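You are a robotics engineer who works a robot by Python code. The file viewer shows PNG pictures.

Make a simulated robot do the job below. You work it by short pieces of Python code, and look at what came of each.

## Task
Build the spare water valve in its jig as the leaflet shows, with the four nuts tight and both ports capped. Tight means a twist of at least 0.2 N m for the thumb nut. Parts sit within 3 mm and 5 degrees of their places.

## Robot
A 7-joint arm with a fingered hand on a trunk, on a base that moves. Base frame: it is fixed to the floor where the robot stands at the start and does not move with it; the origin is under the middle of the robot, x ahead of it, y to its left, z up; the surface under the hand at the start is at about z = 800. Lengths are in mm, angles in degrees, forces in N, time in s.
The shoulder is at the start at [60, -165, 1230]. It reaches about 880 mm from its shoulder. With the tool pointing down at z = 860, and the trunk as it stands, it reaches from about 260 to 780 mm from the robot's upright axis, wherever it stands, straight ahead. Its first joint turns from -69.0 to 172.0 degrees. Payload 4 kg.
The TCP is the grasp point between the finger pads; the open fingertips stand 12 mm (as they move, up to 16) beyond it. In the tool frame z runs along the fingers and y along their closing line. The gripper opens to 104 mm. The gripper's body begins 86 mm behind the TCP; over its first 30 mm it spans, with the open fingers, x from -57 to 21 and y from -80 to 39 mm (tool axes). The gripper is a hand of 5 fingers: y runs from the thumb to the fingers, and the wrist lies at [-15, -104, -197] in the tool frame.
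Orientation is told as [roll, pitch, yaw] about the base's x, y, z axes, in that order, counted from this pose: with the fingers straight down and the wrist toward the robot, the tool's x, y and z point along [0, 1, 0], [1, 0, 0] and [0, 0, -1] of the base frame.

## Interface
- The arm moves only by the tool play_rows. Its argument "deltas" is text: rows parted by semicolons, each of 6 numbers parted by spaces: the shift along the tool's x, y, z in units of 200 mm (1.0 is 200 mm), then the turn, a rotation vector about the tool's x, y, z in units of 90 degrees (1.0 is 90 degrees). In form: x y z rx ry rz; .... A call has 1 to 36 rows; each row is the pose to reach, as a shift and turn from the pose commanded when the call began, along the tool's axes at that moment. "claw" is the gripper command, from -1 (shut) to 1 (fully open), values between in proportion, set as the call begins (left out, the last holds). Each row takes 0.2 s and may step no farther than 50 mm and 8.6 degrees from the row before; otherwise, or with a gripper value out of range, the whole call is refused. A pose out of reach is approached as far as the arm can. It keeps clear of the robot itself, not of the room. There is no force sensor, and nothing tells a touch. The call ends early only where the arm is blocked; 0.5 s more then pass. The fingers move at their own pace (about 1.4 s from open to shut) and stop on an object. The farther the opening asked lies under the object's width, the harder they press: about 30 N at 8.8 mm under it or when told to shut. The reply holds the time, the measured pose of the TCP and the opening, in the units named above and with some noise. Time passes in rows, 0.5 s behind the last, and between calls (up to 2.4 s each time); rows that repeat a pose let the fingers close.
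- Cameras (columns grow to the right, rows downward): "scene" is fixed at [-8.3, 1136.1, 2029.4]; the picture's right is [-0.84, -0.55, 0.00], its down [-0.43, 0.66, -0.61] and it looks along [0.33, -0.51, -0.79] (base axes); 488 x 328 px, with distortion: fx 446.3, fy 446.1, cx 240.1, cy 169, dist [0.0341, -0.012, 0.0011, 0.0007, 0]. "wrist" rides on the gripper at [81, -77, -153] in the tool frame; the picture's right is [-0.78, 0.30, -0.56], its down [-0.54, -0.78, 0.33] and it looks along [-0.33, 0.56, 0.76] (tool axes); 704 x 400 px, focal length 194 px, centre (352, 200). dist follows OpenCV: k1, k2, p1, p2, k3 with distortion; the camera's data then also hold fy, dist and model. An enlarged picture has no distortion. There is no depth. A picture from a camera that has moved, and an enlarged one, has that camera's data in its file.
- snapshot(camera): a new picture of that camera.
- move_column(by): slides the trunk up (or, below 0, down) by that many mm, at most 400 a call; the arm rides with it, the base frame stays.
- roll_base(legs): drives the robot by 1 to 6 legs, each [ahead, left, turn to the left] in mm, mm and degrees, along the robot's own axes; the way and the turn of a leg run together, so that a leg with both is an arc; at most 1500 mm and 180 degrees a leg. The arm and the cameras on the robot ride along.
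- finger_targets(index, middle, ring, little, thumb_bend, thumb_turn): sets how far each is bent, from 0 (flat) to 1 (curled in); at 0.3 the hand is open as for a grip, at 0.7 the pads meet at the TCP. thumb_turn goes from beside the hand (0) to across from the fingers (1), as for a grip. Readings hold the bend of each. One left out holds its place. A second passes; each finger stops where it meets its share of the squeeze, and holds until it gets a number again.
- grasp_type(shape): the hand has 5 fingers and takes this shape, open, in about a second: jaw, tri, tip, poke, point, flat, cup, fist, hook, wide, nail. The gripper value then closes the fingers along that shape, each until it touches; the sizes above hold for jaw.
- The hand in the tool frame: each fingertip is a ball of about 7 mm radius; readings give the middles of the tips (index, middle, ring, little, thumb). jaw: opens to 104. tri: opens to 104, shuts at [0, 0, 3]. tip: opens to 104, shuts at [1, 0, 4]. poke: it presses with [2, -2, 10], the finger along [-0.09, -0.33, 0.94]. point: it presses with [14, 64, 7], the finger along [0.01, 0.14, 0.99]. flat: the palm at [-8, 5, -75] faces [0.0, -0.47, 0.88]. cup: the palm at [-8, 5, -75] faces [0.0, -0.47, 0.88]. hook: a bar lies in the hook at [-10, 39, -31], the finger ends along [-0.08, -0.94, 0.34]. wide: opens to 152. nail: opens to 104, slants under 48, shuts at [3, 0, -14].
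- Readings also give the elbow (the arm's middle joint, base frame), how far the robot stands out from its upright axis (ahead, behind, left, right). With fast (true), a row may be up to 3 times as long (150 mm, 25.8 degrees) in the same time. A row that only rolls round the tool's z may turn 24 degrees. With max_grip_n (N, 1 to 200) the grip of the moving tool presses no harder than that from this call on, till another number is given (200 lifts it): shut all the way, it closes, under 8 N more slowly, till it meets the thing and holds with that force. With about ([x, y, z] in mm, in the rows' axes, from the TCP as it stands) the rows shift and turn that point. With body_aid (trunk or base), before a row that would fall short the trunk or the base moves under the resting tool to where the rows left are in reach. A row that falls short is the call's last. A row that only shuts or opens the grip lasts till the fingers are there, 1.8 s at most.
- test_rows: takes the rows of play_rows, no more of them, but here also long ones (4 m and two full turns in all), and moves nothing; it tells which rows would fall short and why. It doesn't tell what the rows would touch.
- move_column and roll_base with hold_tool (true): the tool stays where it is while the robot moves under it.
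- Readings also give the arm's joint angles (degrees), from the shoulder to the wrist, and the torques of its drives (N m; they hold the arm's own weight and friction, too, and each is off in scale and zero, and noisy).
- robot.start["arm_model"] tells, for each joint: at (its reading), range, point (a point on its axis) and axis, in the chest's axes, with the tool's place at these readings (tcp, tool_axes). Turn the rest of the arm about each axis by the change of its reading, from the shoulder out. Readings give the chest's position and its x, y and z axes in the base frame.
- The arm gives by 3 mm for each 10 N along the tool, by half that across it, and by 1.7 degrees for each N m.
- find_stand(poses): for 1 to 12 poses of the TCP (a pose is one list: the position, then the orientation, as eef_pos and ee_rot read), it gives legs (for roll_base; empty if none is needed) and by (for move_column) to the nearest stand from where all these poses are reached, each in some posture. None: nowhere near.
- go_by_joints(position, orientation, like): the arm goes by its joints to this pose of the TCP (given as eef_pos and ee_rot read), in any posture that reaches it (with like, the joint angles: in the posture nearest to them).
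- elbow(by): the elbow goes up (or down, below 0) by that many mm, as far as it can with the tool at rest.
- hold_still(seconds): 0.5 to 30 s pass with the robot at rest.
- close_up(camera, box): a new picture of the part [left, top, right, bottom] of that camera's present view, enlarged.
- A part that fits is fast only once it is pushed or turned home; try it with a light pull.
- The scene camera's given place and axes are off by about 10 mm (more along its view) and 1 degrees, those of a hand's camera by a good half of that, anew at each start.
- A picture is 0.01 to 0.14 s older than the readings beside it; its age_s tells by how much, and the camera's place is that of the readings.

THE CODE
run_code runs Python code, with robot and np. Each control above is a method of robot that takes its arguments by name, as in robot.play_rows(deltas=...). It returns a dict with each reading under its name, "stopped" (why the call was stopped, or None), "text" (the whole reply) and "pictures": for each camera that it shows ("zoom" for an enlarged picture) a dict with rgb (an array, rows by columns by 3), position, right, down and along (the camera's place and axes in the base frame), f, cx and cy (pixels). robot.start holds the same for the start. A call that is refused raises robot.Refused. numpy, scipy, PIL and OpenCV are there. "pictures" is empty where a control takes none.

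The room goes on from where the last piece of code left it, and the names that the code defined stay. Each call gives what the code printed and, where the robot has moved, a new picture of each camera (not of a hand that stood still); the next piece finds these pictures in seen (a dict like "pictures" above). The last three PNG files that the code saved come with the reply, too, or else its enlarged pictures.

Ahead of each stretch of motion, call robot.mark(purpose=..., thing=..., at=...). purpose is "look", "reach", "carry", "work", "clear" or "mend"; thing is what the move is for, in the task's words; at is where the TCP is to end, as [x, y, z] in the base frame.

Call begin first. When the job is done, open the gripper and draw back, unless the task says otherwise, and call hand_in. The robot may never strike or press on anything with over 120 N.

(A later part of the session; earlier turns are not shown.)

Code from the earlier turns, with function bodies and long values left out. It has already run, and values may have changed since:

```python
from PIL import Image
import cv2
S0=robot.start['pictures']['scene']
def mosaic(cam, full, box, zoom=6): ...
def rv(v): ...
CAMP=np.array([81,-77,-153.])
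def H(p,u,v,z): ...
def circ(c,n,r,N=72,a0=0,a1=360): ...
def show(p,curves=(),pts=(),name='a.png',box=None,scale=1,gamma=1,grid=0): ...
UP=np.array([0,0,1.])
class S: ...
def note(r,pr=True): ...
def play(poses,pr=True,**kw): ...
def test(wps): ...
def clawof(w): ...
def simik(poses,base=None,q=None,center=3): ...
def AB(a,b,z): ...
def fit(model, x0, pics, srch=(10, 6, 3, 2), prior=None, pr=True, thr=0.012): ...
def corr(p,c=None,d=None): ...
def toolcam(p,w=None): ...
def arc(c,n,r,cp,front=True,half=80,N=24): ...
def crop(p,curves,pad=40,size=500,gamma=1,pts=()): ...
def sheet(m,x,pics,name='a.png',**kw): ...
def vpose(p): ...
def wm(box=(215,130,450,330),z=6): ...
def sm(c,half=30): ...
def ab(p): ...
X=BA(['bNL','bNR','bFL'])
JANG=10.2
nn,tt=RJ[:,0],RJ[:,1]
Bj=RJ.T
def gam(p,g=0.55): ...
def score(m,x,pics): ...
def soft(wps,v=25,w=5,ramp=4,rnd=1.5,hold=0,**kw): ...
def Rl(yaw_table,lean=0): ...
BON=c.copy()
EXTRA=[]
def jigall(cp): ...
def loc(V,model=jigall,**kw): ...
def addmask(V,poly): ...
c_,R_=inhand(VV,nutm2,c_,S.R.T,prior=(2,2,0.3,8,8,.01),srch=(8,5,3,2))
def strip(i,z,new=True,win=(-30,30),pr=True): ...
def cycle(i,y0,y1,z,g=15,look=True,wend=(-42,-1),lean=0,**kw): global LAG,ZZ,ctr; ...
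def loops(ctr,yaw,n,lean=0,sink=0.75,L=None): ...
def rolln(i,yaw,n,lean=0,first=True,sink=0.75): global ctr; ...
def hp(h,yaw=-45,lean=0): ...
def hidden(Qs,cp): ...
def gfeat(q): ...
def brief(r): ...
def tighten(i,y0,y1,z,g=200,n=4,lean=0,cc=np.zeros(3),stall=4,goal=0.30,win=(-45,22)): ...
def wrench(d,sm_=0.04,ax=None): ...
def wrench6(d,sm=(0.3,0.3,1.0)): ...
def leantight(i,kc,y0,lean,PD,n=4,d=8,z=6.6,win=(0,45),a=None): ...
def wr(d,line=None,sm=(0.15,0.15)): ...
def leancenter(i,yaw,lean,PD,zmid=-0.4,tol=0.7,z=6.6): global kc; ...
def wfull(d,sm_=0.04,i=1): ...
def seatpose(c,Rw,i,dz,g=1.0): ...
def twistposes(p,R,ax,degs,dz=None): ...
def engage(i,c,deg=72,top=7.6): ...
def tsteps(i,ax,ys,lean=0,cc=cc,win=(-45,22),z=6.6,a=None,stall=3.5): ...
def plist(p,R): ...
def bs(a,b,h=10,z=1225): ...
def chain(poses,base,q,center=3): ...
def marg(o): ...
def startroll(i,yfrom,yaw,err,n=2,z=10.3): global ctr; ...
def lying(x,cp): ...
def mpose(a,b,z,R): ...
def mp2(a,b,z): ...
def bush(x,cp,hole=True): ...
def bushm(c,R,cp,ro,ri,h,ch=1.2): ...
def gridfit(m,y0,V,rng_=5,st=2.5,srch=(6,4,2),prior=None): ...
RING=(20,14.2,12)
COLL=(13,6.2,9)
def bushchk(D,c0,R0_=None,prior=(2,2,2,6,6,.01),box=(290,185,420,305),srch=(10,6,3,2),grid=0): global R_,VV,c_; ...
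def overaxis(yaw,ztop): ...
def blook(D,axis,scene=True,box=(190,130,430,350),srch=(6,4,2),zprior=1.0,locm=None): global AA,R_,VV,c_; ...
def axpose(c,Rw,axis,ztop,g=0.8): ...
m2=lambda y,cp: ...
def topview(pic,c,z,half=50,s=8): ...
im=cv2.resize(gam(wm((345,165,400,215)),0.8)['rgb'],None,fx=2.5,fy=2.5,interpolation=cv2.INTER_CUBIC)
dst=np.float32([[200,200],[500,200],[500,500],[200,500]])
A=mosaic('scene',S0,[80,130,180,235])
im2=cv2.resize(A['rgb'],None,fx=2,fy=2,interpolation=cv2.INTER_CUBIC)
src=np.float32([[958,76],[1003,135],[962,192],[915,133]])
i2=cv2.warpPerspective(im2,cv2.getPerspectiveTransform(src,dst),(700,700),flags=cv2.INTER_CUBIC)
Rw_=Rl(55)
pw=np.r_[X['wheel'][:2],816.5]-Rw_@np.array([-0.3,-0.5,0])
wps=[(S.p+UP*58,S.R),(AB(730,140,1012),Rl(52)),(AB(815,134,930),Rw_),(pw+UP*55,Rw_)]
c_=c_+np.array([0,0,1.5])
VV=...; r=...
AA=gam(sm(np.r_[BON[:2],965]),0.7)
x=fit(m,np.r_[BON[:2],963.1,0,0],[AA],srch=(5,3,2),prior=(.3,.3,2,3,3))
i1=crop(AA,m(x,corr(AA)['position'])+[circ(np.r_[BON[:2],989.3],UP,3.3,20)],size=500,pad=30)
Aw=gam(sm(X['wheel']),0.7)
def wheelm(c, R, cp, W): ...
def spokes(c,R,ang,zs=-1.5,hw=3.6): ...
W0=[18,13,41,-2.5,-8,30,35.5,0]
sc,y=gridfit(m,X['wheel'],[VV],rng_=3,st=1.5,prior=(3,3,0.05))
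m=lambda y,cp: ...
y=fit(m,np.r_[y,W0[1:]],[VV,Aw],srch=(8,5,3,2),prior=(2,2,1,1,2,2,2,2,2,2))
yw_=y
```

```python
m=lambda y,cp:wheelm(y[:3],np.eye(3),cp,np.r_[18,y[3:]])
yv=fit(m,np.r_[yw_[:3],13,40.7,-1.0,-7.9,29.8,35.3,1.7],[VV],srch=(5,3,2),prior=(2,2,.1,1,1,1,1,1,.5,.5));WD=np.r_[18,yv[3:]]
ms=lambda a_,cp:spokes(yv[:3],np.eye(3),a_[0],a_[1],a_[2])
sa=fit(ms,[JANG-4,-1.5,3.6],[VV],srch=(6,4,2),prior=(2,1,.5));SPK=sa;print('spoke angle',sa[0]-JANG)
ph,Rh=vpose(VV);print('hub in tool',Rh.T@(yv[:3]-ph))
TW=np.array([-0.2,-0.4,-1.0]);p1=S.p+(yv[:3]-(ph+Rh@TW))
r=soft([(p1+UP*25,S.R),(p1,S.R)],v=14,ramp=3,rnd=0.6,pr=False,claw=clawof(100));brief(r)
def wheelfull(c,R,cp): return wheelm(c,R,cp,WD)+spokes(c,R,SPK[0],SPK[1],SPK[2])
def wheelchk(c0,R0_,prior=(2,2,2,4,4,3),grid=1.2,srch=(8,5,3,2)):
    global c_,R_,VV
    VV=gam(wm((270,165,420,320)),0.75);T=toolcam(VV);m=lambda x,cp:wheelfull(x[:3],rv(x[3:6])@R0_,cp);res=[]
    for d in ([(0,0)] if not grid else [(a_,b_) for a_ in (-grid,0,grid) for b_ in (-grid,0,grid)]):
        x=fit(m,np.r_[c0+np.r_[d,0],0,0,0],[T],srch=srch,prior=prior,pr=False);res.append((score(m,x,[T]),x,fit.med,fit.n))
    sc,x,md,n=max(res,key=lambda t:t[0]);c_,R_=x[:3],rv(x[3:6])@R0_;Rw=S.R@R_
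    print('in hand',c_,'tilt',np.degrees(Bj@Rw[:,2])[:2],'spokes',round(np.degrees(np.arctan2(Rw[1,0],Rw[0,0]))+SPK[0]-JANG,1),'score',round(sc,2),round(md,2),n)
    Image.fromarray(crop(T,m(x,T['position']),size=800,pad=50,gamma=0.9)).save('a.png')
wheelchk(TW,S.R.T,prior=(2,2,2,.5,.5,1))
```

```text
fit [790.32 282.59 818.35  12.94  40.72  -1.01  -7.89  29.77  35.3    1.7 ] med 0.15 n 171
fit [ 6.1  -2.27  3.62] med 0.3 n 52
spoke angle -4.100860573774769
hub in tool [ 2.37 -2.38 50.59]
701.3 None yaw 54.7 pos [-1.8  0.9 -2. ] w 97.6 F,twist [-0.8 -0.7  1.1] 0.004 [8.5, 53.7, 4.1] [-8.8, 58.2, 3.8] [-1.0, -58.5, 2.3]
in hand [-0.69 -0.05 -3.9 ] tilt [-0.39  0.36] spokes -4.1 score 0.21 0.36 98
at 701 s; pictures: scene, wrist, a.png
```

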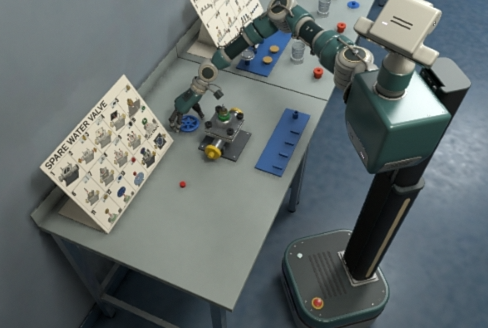

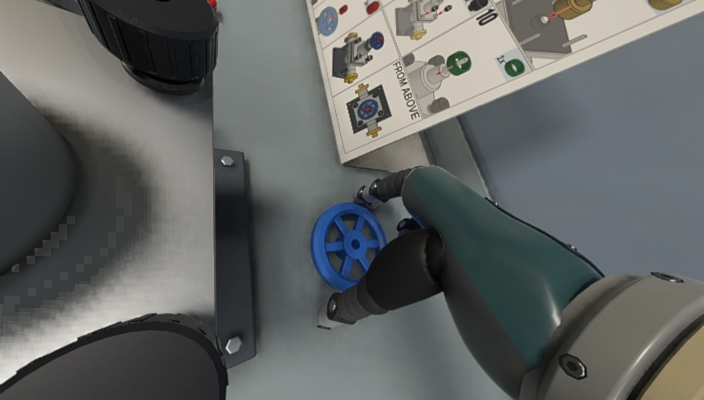

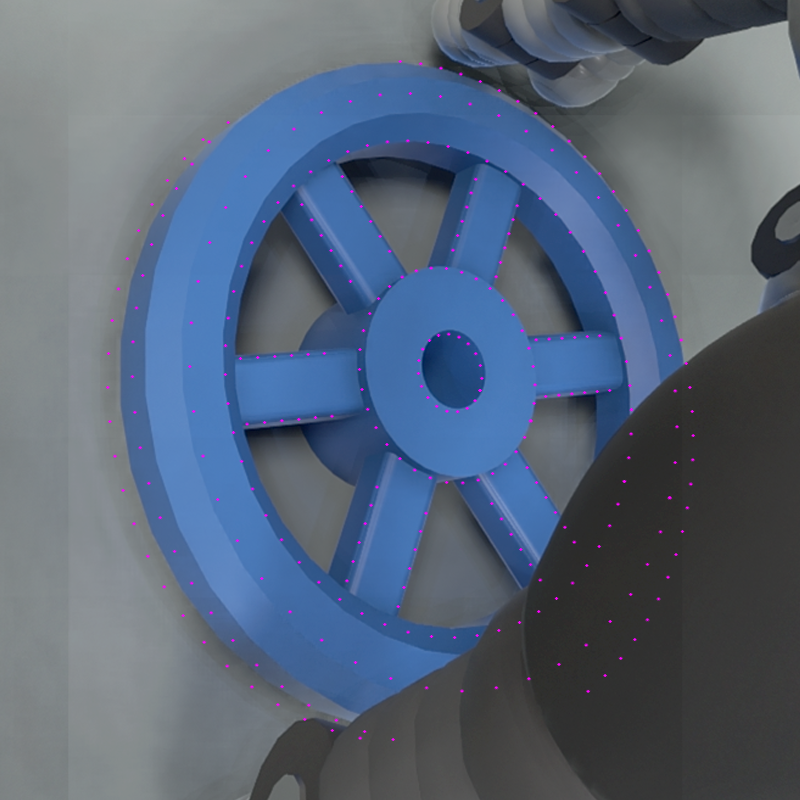

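```python
THW=np.array([[318,330],[326,298],[345,289],[368,272],[385,243],[402,230],[440,225],[440,330]],float)
def wheelchk(c0,R0_,prior=(2,2,2,4,4,3),grid=1.0,srch=(5,3,2),zs=(0,)):
    global c_,R_,VV
    VV=gam(wm((270,165,420,320)),0.75);addmask(VV,THW);T=toolcam(VV);T['mask']=VV['mask'];m=lambda x,cp:wheelfull(x[:3],rv(x[3:6])@R0_,cp);res=[]
    for dz in zs:
      for d in ([(0,0)] if not grid else [(a_,b_) for a_ in (-grid,0,grid) for b_ in (-grid,0,grid)]):
        x=fit(m,np.r_[c0+np.r_[d,0]+dz*(c0-CAMP)/(c0-CAMP)[2],0,0,0],[T],srch=srch,prior=prior,pr=False);res.append((score(m,x,[T]),x,fit.med,fit.n))
    sc,x,md,n=max(res,key=lambda t:t[0]);c_,R_=x[:3],rv(x[3:6])@R0_;Rw=S.R@R_
    print('in hand',c_,'tilt',np.degrees(Bj@Rw[:,2])[:2],'spokes',round(np.degrees(np.arctan2(Rw[1,0],Rw[0,0]))+SPK[0]-JANG,1),'score',round(sc,2),round(md,2),n)
    Image.fromarray(crop(T,m(x,T['position']),size=800,pad=50,gamma=0.9)).save('a.png')
wheelchk(np.array([-0.69,0.3,-3.9]),S.R.T,prior=(2,2,2,.5,.5,1),zs=(1.5,3,4.5,6))
```

```text
in hand [-2.56  1.97 -1.1 ] tilt [-0.05  0.01] spokes -3.7 score 0.48 0.26 185
at 701 s; pictures: a.png
```

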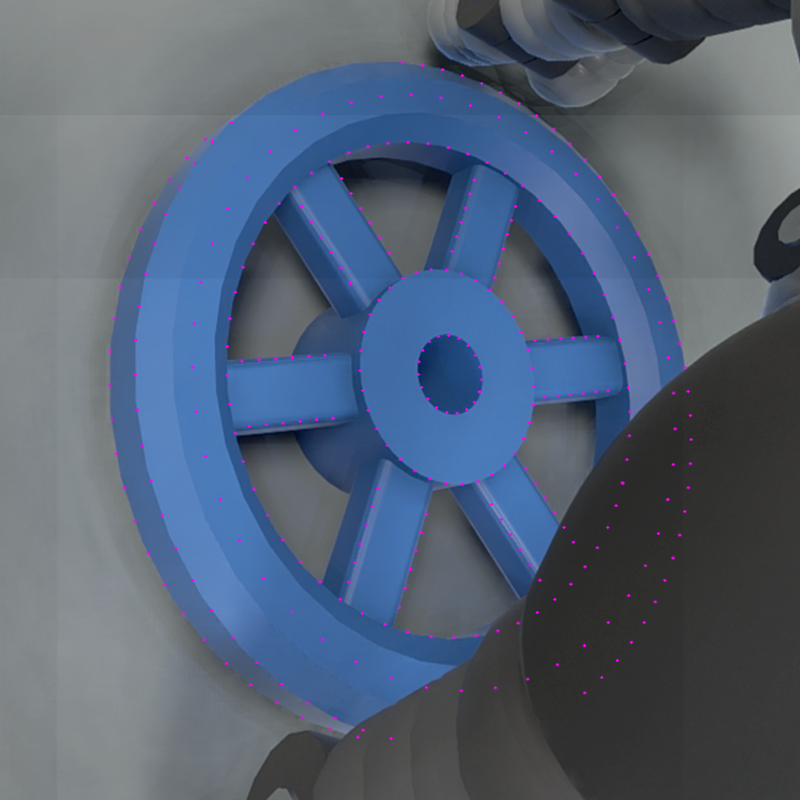

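```python
WD[7]=0.3;WD[6]=36.5
def wheelfull(c,R,cp):
    cv=wheelm(c,R,cp,WD);return [cv[k] for k in (0,1,2,4,5)]+spokes(c,R,SPK[0],SPK[1],SPK[2])
p1=S.p+S.R[:,0]*(-2.3)+S.R[:,1]*2.2
r=play([(p1,S.R)]*7,claw=-1,max_grip_n=15,pr=False);brief(r)
wheelchk(np.array([-0.3,-0.3,-1.1]),R_,grid=1.2)
if 60<r['gripper_width']<82 and np.degrees(np.arccos(abs(R_[2,2])))<3:
    robot.mark(purpose='carry',thing='handwheel',at=[float(BON[0]),float(BON[1]),980.0])
    r=soft([(S.p+UP*30,S.R)],v=10,ramp=2,pr=False);brief(r)
    wheelchk(c_,R_)
```

```text
703.1 None yaw 54.7 pos [-2.1  0.6 -0.3] w 78.8 F,twist [-0.1 -0.7  0.4] 0.026 [9.1, 48.8, 6.2] [-8.8, 46.5, 3.6] [-0.1, -41.8, 2.8]
in hand [ 0.46 -0.72 -1.01] tilt [1.22 1.89] spokes -4.5 score 0.11 0.25 44
704.6 None yaw 54.7 pos [-0.5  0.3 -1.1] w 79.2 F,twist [-0.4 -0.4  1.2] 0.019 [8.1, 49.7, 6.0] [-8.8, 46.5, 3.6] [-0.1, -41.8, 2.8]
in hand [-0.02 -0.75 -1.06] tilt [1.37 2.26] spokes -4.9 score 0.11 0.13 40
at 705 s; pictures: scene, wrist, a.png
```

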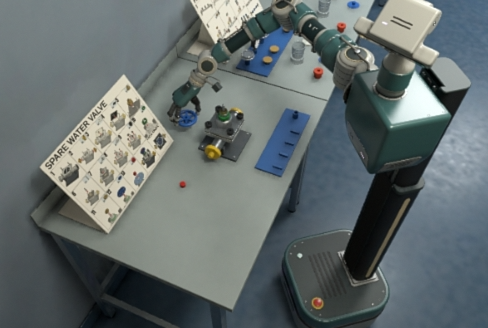

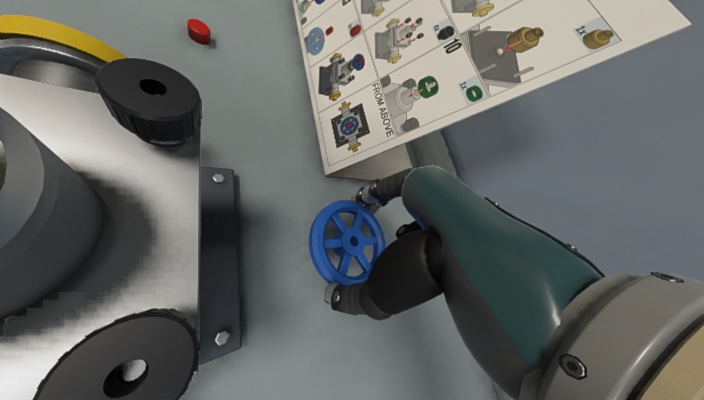

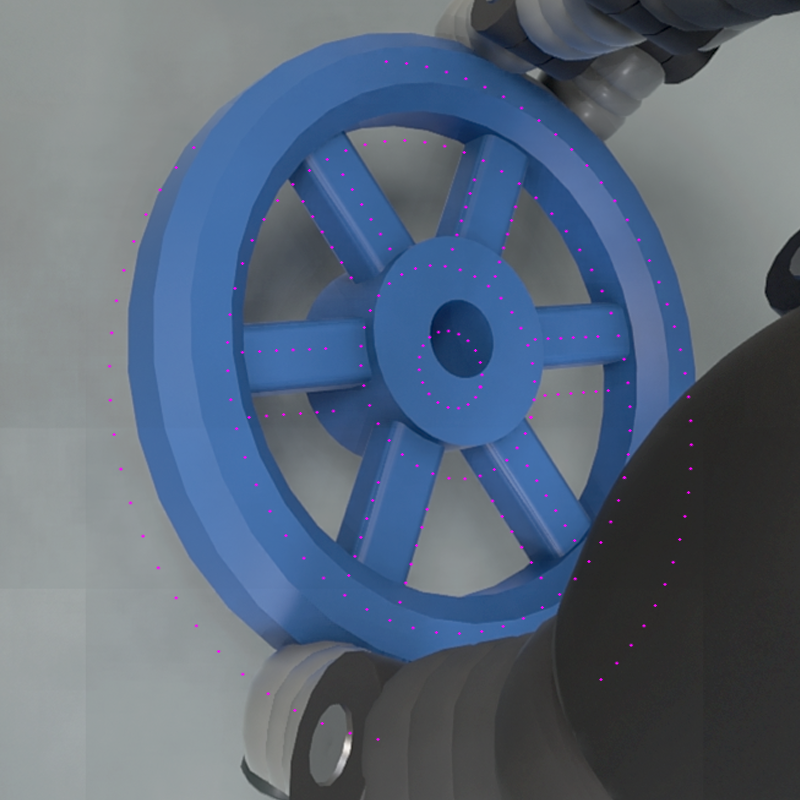

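```python
THW=np.array([[318,330],[322,285],[345,281],[368,272],[385,243],[402,230],[440,225],[440,330]],float)
wheelchk(np.array([0.3,3.8,-1.1]),Rl(55).T,grid=1.0,zs=(-1.5,0,1.5))
```

```text
in hand [-0.36  3.76 -0.61] tilt [ 0.78 -0.21] spokes -3.5 score 0.53 0.31 172
at 705 s; pictures: a.png
```

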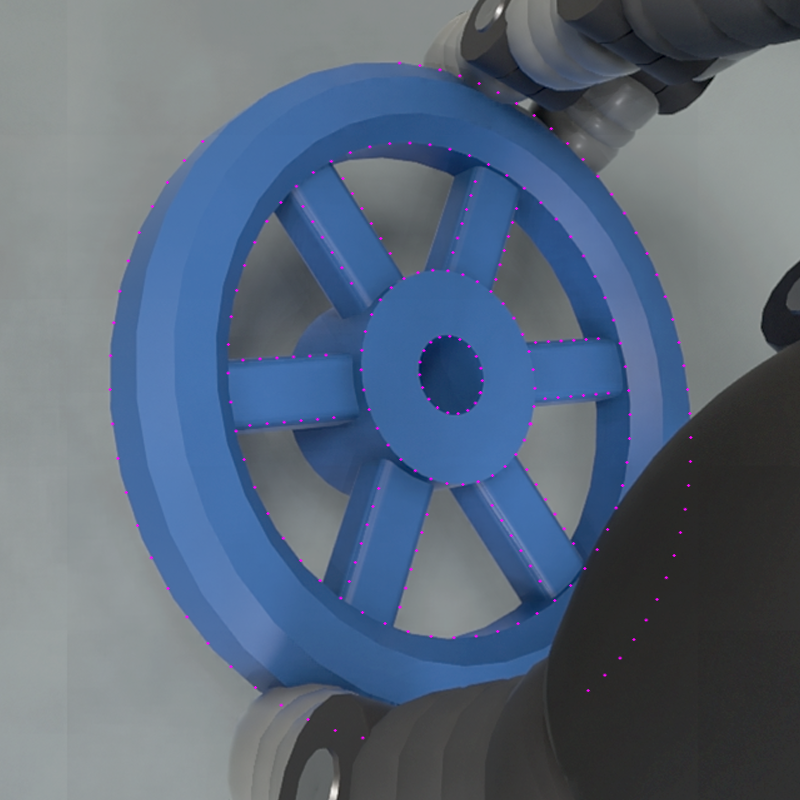

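```python
WH=18.0
pa,Ra=overaxis(28.8,989.3+WH+8)
wps=[(S.p+UP*85,Rl(52)),(AB(770,142,1022),Rl(40)),(pa+UP*12+nn*30,Rl(30)),(pa,Ra)]
test(wps+[overaxis(28.8,975)]);simik([wps[-1],overaxis(28.8,980)])
r=soft(wps,v=30,w=5,ramp=4,rnd=1.2,hold=1,pr=False);brief(r);print(r['joint angles'])
wheelchk(c_,R_,grid=1.0);Image.open('a.png').save('c.png')
def wlook(axis=BON,scene=True,srch=(5,3,2),zprior=1.0):
    global c_,R_,VV,AA
    VV=gam(wm((190,130,430,350)),0.7);p,R=vpose(VV);c0=p+R@c_
    EXTRA.append((c0[:2],44,c0[2]-9,c0[2]+1));cv=loc(VV,lambda cp:jigall(cp)[:4]+jigall(cp)[5:]);EXTRA.pop();show(VV,cv,name='b.png',scale=0.6);p,R=vpose(VV);addmask(VV,THW)
    c0=p+R@c_;Ra=R@R_;AA=gam(sm(c0),0.7)
    m=lambda x,cp:wheelfull(x[:3],rv(x[3:6])@Ra,cp)+[arc(x[:3]-(rv(x[3:6])@Ra)[:,2]*WH,(rv(x[3:6])@Ra)[:,2],WD[1],cp,True,70,16)]
    x=fit(m,np.r_[c0,0,0,0],[VV,AA] if scene else [VV],srch=srch,prior=(1,1,zprior,3,3,2));c=x[:3];Rw=rv(x[3:6])@Ra;ez=Rw[:,2]
    sheet(m,x,[VV,AA],'a.png',size=620,pad=20)
    c_=R.T@(c-p);R_=R.T@Rw;b=c-ez*WH;ax=np.r_[axis[:2],0]
    print('top',Bj@(c-ax),'bottom',Bj@(b-ax),'tilt',np.degrees(Bj@ez)[:2],'spokes',round(np.degrees(np.arctan2(Rw[1,0],Rw[0,0]))+SPK[0]-JANG,1),'in hand',c_,'arm err',Bj@(p-S.p));return c,Rw
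c,Rw=wlook()
```

```text
every row is in reach

[ 630.  269. 1015.] [ 0.  0. 39.] [ 105.  105. -105.  133.   62.  -63.   43.] 0.0 0.0
[630. 269. 979.] [ 0.  0. 39.] [  97.  104. -106.  133.   56.  -56.   48.] 0.0 0.0
708.6 None yaw 28.7 pos [ 0.7  0.9 -0.9] w 79.2 F,twist [ 1.1 -0.  -0.6] 0.0 [8.1, 49.7, 6.0] [-8.8, 46.5, 3.6] [-0.1, -41.8, 2.8]
[109.4, 105.0, -110.0, 134.6, 60.4, -64.9, 44.9]
in hand [-0.29  3.71 -0.55] tilt [ 0.63 -0.42] spokes -29.4 score 0.54 0.31 164
locate [-0.87  0.74  0.18  0.04 -0.01  0.01] med 0.34 n 172
fit [ 633.9   271.62 1013.51   -0.21    0.42   -0.51] med 0.39 n 330
top [   0.63    0.72 1013.51] bottom [  0.23   0.83 995.51] tilt [ 1.26 -0.38] spokes -30.2 in hand [-0.04  3.41 -1.24] arm err [ 1.08  0.62 -2.42]
at 709 s; pictures: scene, wrist, c.png, b.png, a.png
```

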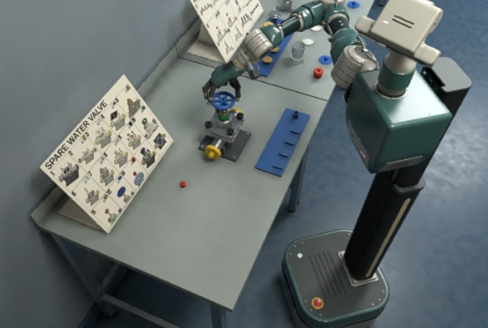

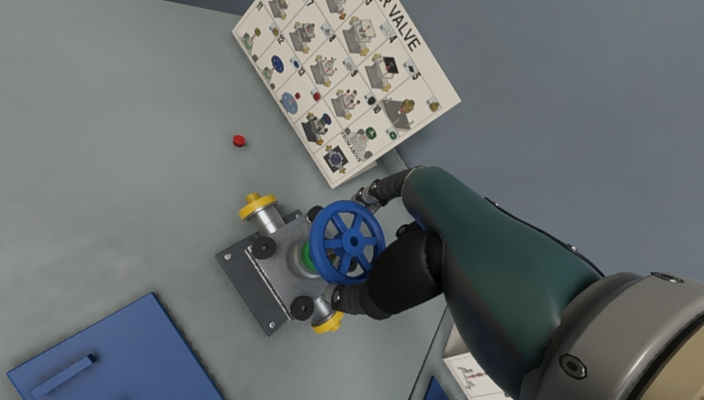

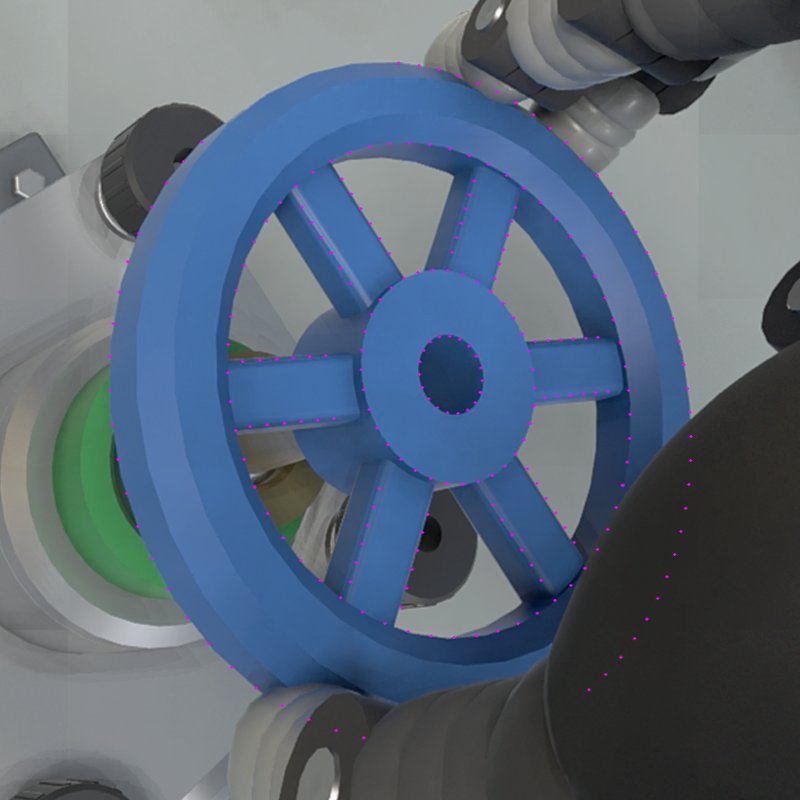

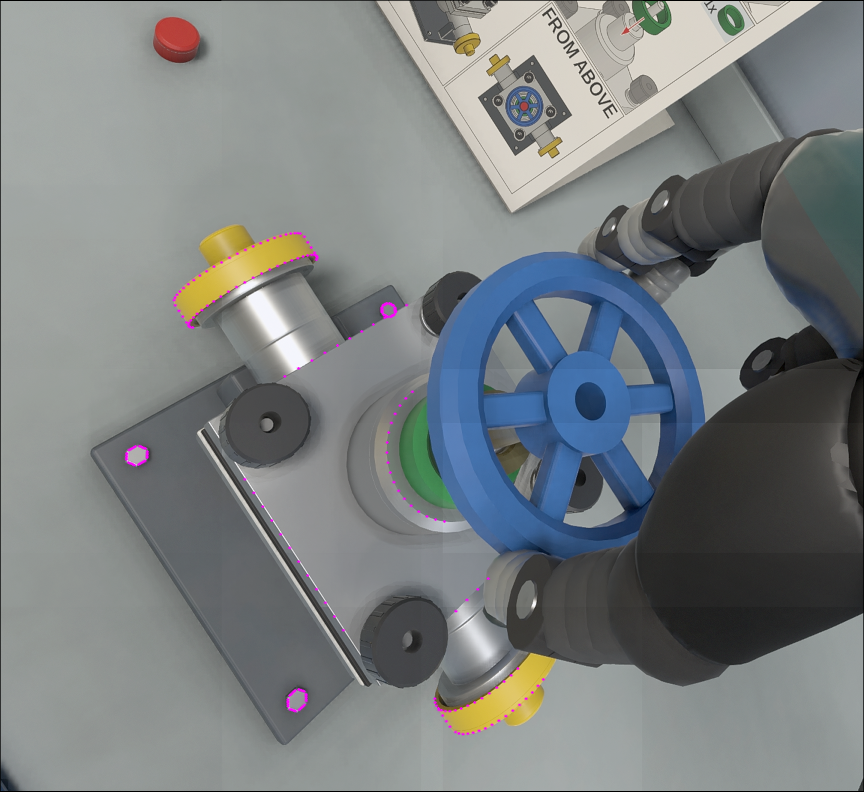

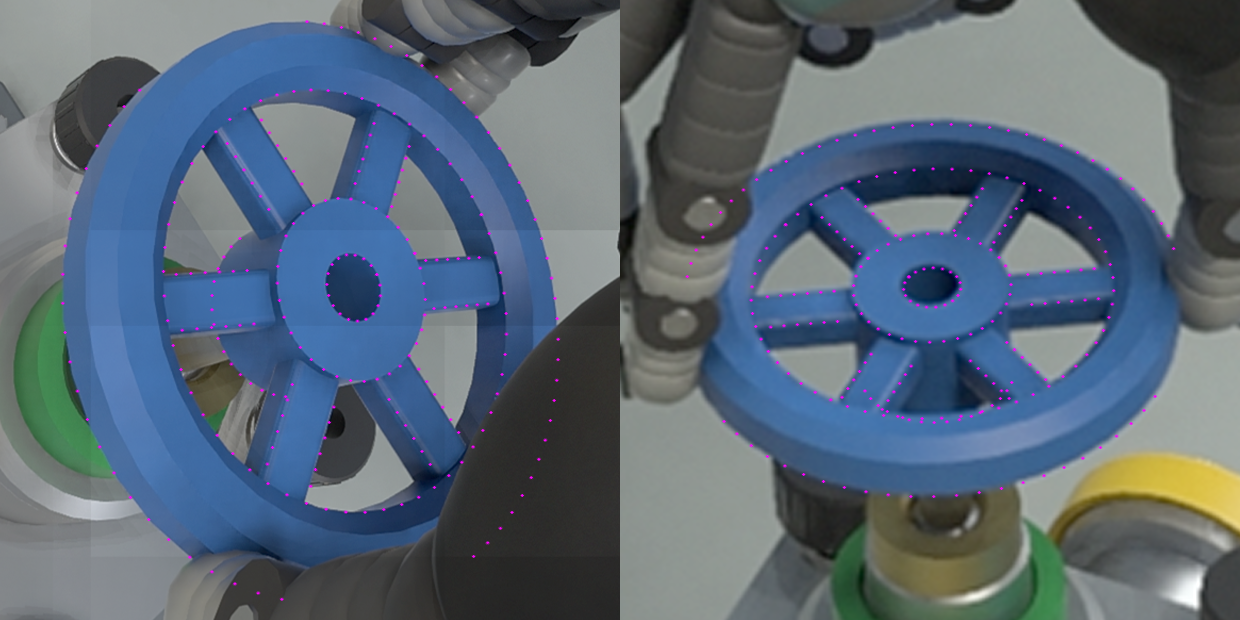

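```python
pa,Ra=axpose(c,Rw,BON+nn*0.2,1010.3,0.7)
r=play([(pa,Ra),(pa-UP*2.7,Ra),(pa-UP*5.4,Ra),(pa-UP*8,Ra)],pr=False);brief(r)
c,Rw=wlook()
```

```text
709.9 None yaw 28.7 pos [-1.   0.4 -1.2] w 79.2 F,twist [ 1.2  0.2 -0.7] 0.016 [8.1, 49.7, 6.0] [-8.8, 46.5, 3.6] [-0.1, -41.8, 2.8]
locate [ 0.05 -0.35 -0.01 -0.01  0.03  0.05] med 0.29 n 159
fit [ 633.11  270.36 1003.22    0.14   -0.32    0.27] med 0.33 n 366
top [  -0.37   -0.39 1003.22] bottom [ -0.33  -0.37 985.22] tilt [-0.14 -0.05] spokes -29.9 in hand [-0.28  3.71 -0.62] arm err [ 0.12  0.3  -0.89]
at 710 s; pictures: scene, wrist, b.png, a.png
```

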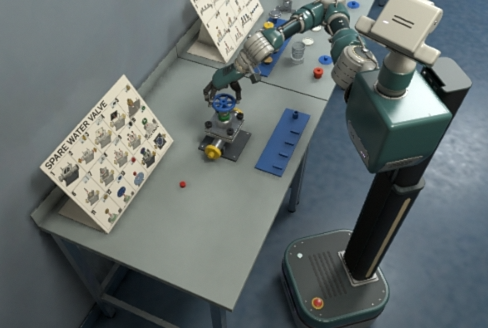

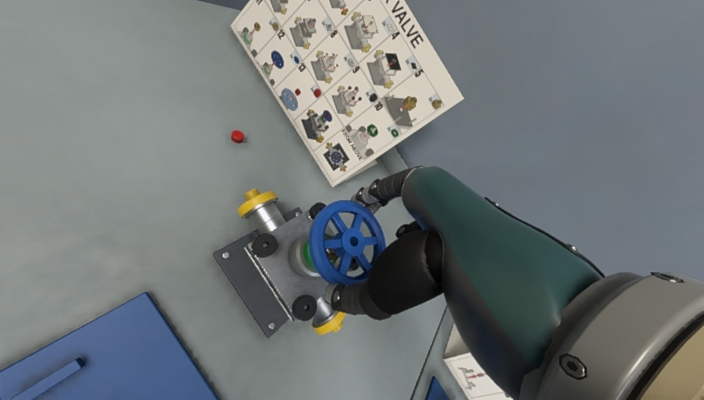

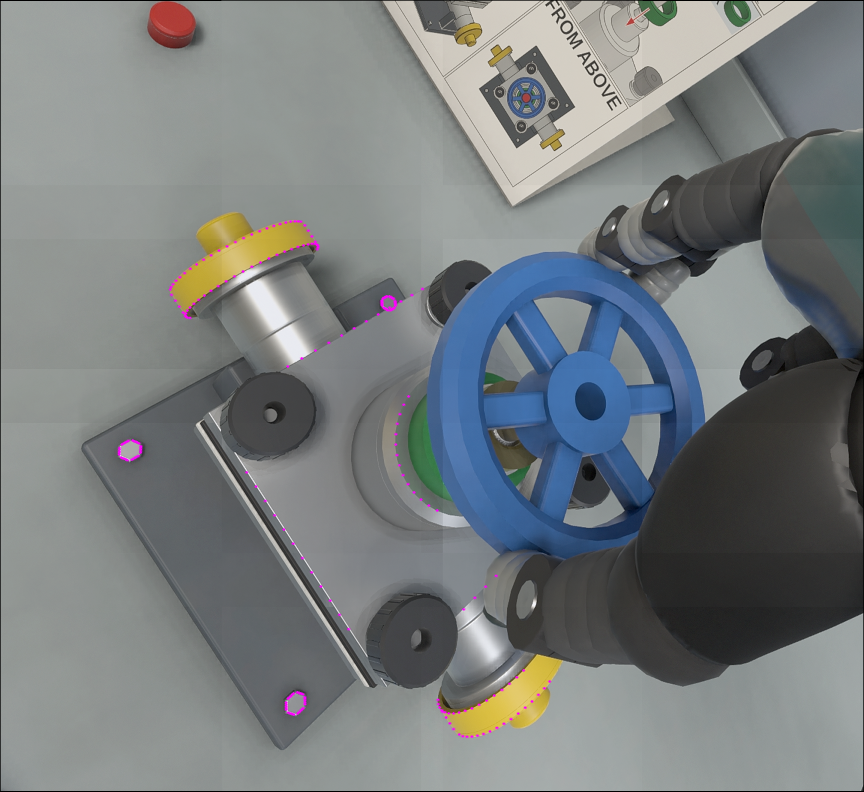

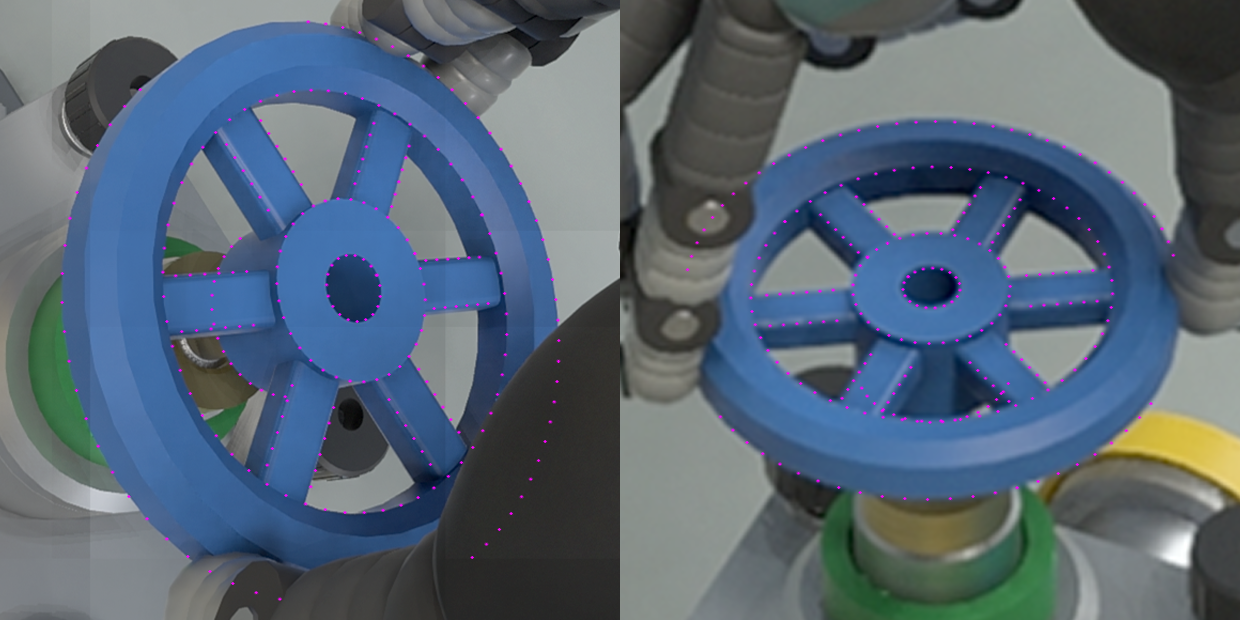

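```python
p0=S.p+nn*0.3+tt*0.2
r=play([(p0-UP*d,S.R) for d in (3.5,8,12,15)],pr=False);brief(r)
c,Rw=wlook()
```

```text
711.0 None yaw 28.7 pos [-0.4 -0.5 -1.5] w 80.0 F,twist [ 0.8 -0.1 -0.4] 0.034 [8.1, 49.7, 6.0] [-8.8, 46.5, 3.6] [-1.3, -42.2, 3.0]
locate [ 1.2  -0.84 -0.7  -0.02 -0.05  0.  ] med 0.27 n 144
fit [633.95 270.82 987.77   0.15   0.09   0.76] med 0.37 n 342
top [  0.54  -0.08 987.77] bottom [  0.57  -0.02 969.77] tilt [-0.1  -0.17] spokes -29.1 in hand [-0.67  3.64 -0.64] arm err [ 0.61  0.78 -1.36]
at 711 s; pictures: scene, wrist, b.png, a.png
```

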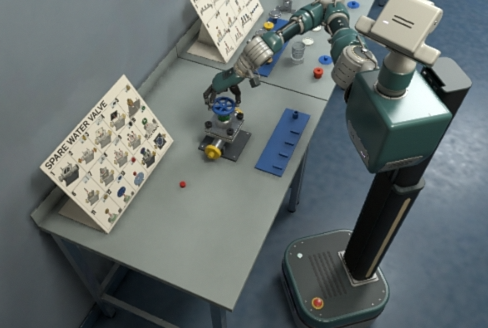

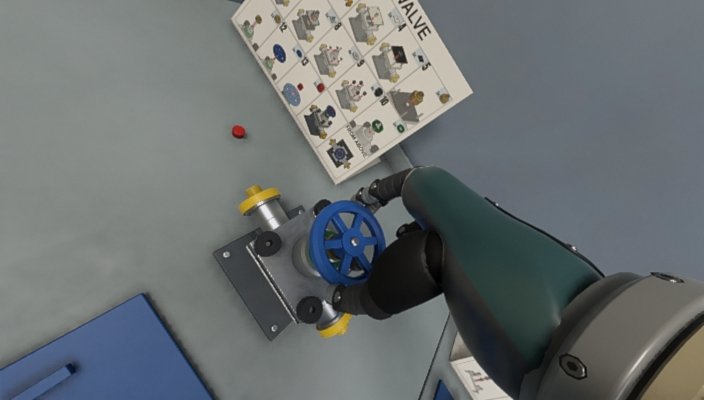

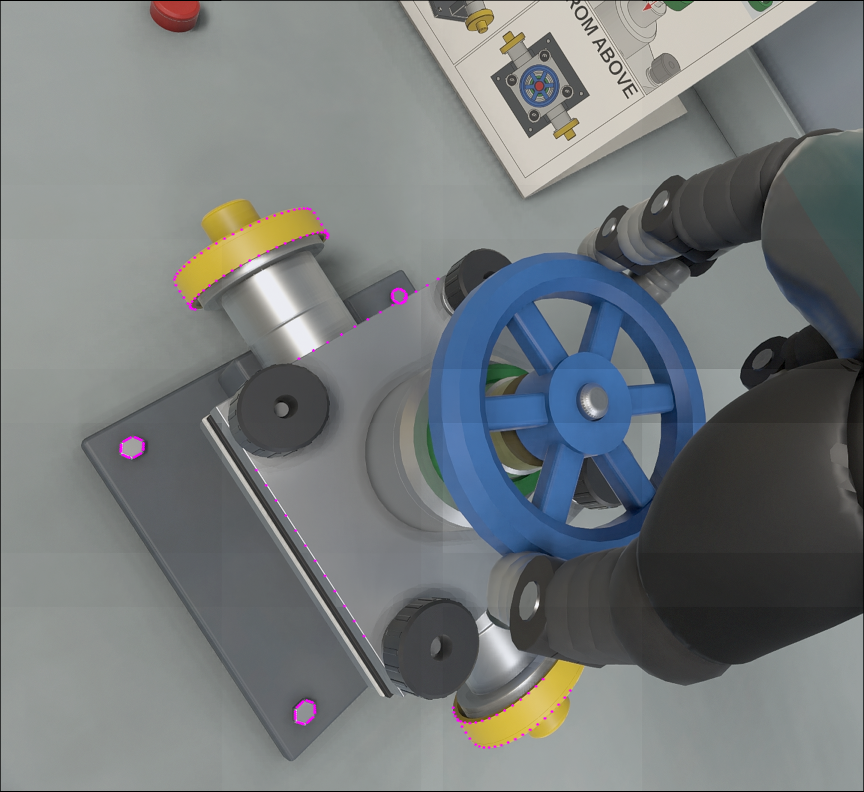

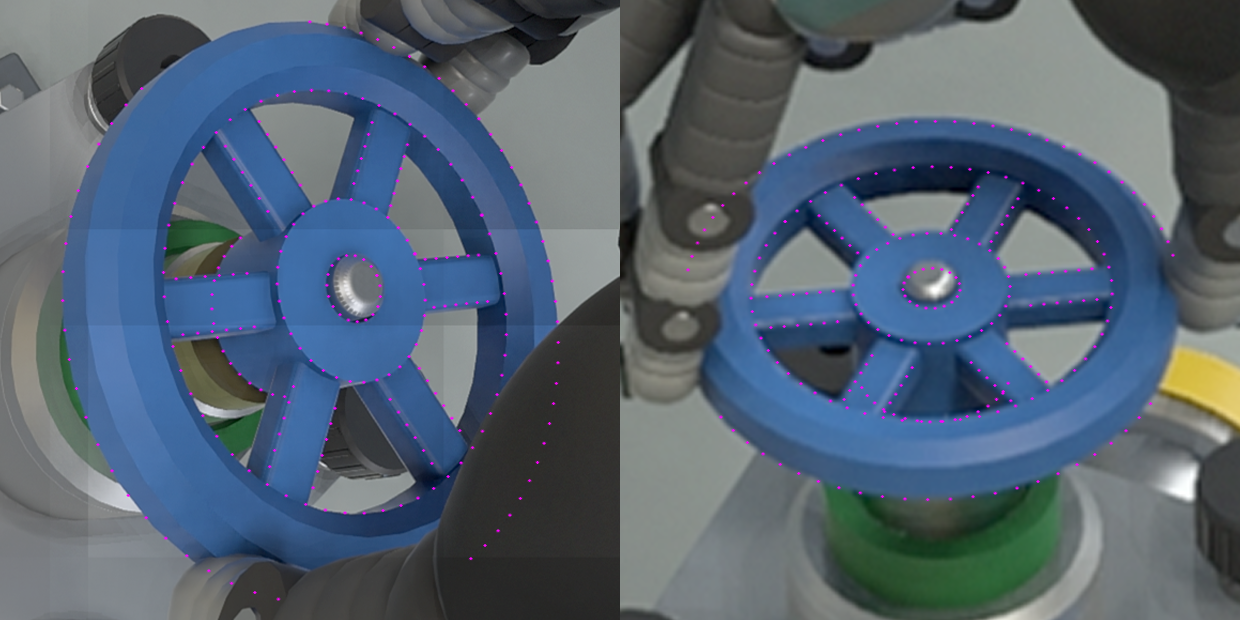

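```python
robot.mark(purpose='work',thing='handwheel',at=[float(v) for v in S.p-UP*9])
p0=S.p-nn*0.2
r=play([(p0-UP*d,S.R) for d in (3.5,7,9.3)],pr=False,claw=-1,max_grip_n=25);brief(r)
c,Rw=wlook()
```

```text
711.9 None yaw 28.6 pos [-1.7 -0.4  1.5] w 74.3 F,twist [ 1.1  0.3 -5.2] 0.03 [8.7, 47.5, 6.9] [-8.8, 46.5, 3.6] [0.2, -41.1, 3.2]
locate [-0.35  2.03  0.74  0.06 -0.02 -0.01] med 0.24 n 135
fit [633.64 270.13 981.29   0.17  -0.05   0.23] med 0.36 n 358
top [  0.11  -0.7  981.29] bottom [  0.18  -0.58 963.28] tilt [-0.23 -0.38] spokes -28.9 in hand [-0.81  3.89 -1.27] arm err [0.1  0.16 0.82]
at 712 s; pictures: scene, wrist, b.png, a.png
```

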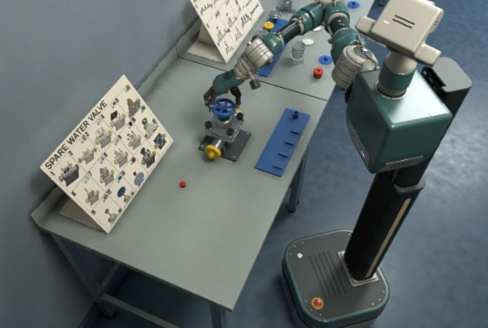

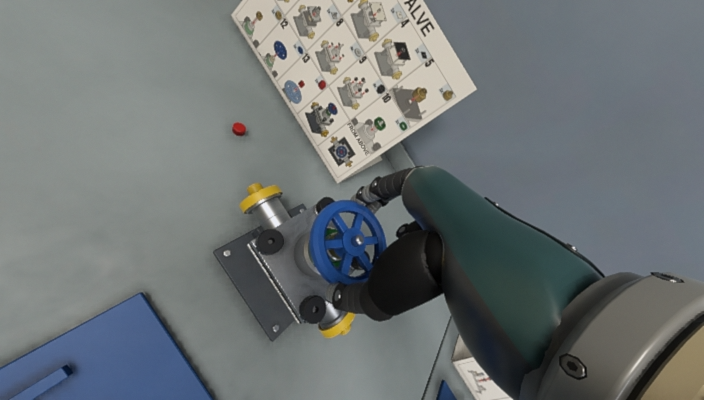

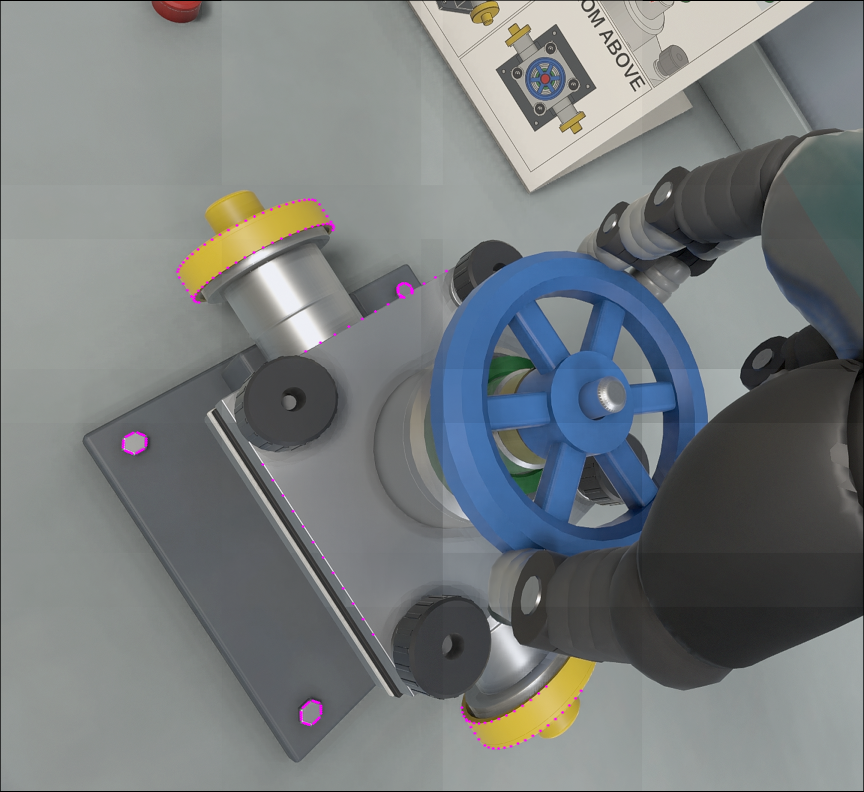

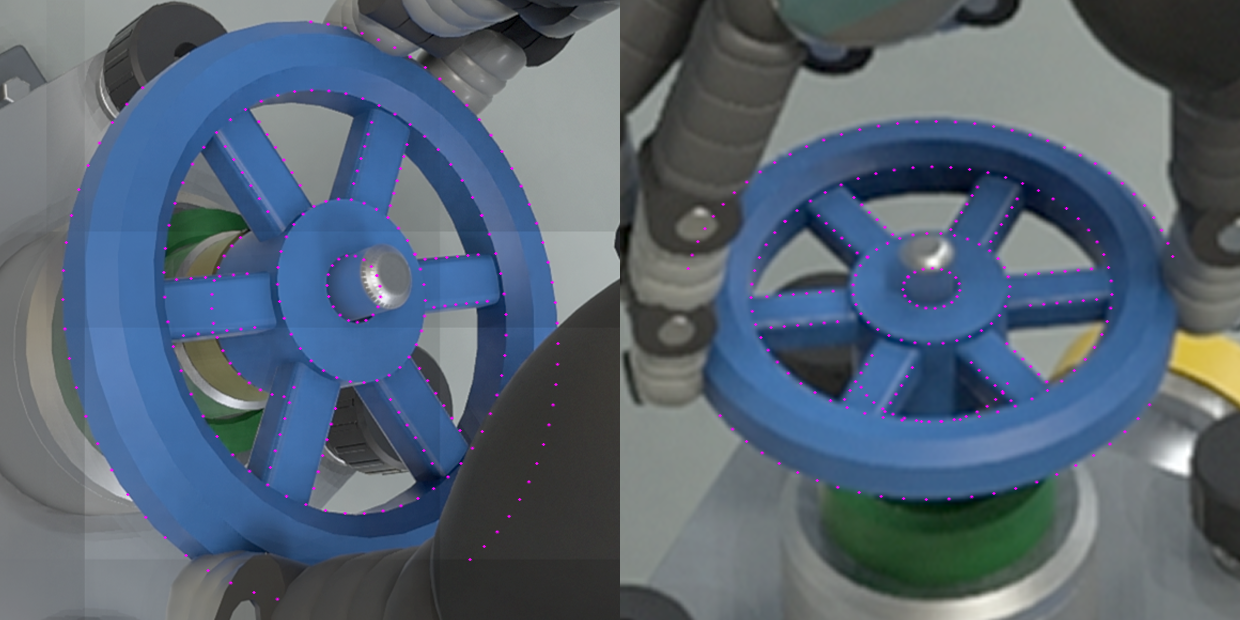

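```python
import inspect
print(S.p, S.R)
print(X['red'], BON, RING, COLL)
a=robot.snapshot(camera='wrist')
from PIL import Image
Image.fromarray(a['pictures']['wrist']['rgb']).save('w.png')
```

```text
[630.05 268.15 979.15] [[-0.63  0.78  0.02]
 [ 0.78  0.63 -0.  ]
 [-0.01  0.01 -1.  ]]
[639.19 511.55 812.8 ] [633.41 270.8  898.85] (20, 14.2, 12) (13, 6.2, 9)
at 712 s; pictures: w.png
```

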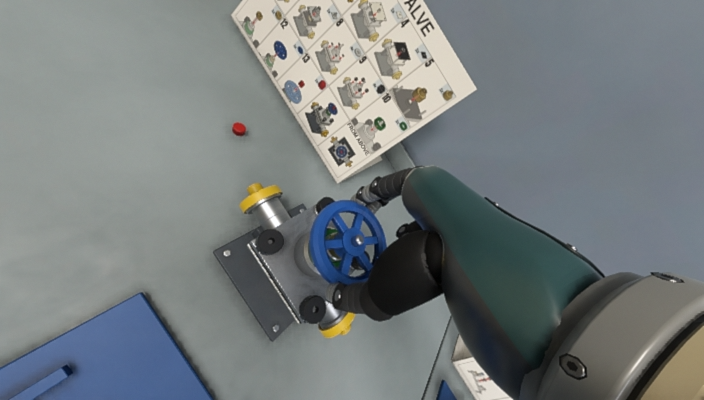

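```python
a=robot.close_up(camera='wrist',box=[250,30,370,175]);Image.fromarray(a['pictures']['zoom']['rgb']).save('a.png')
a=robot.close_up(camera='wrist',box=[290,185,410,300]);Image.fromarray(a['pictures']['zoom']['rgb']).save('b.png')
print(a['text'][:1500])
```

```text
3.48 times; it has an f, cx and cy of its own
at 712 s; pictures: a.png, b.png
```

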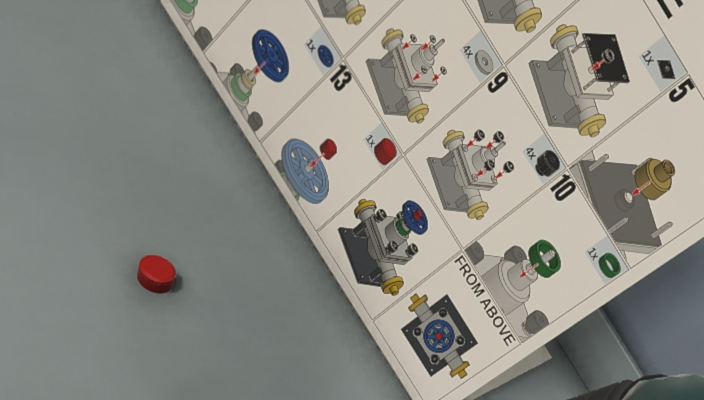

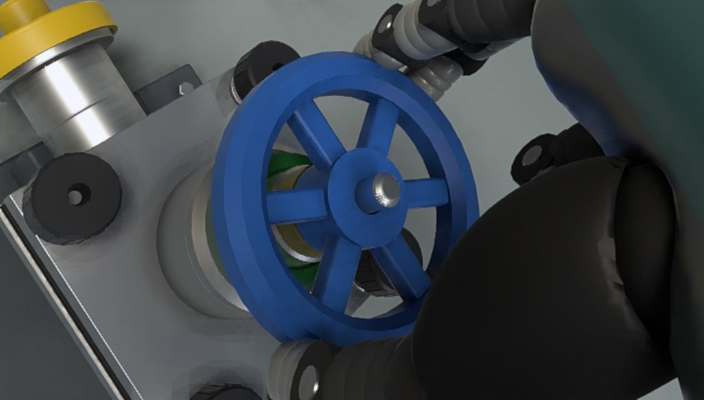

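```python
robot.mark(purpose='work',thing='handwheel',at=(S.p-UP*5).tolist())
P_seat=S.p.copy()
r=soft([(S.p-UP*5,S.R)],v=2,ramp=2,hold=1,pr=False);brief(r)
c,Rw=wlook()
```

```text
713.2 None yaw 28.7 pos [-0.2 -0.1  5.4] w 72.7 F,twist [  0.3   0.5 -11. ] 0.014 [8.1, 47.7, 5.9] [-8.8, 46.5, 3.6] [0.2, -41.1, 3.2]
locate [ 0.26  0.62 -0.29  0.02 -0.06  0.04] med 0.24 n 129
fit [633.63 270.34 981.24  -0.37   0.03   0.05] med 0.33 n 364
top [  0.13  -0.5  981.24] bottom [  0.25  -0.47 963.23] tilt [-0.39 -0.1 ] spokes -28.9 in hand [-1.1   4.01 -1.78] arm err [-0.11  0.55  5.23]
at 713 s; pictures: scene, wrist, b.png, a.png
```

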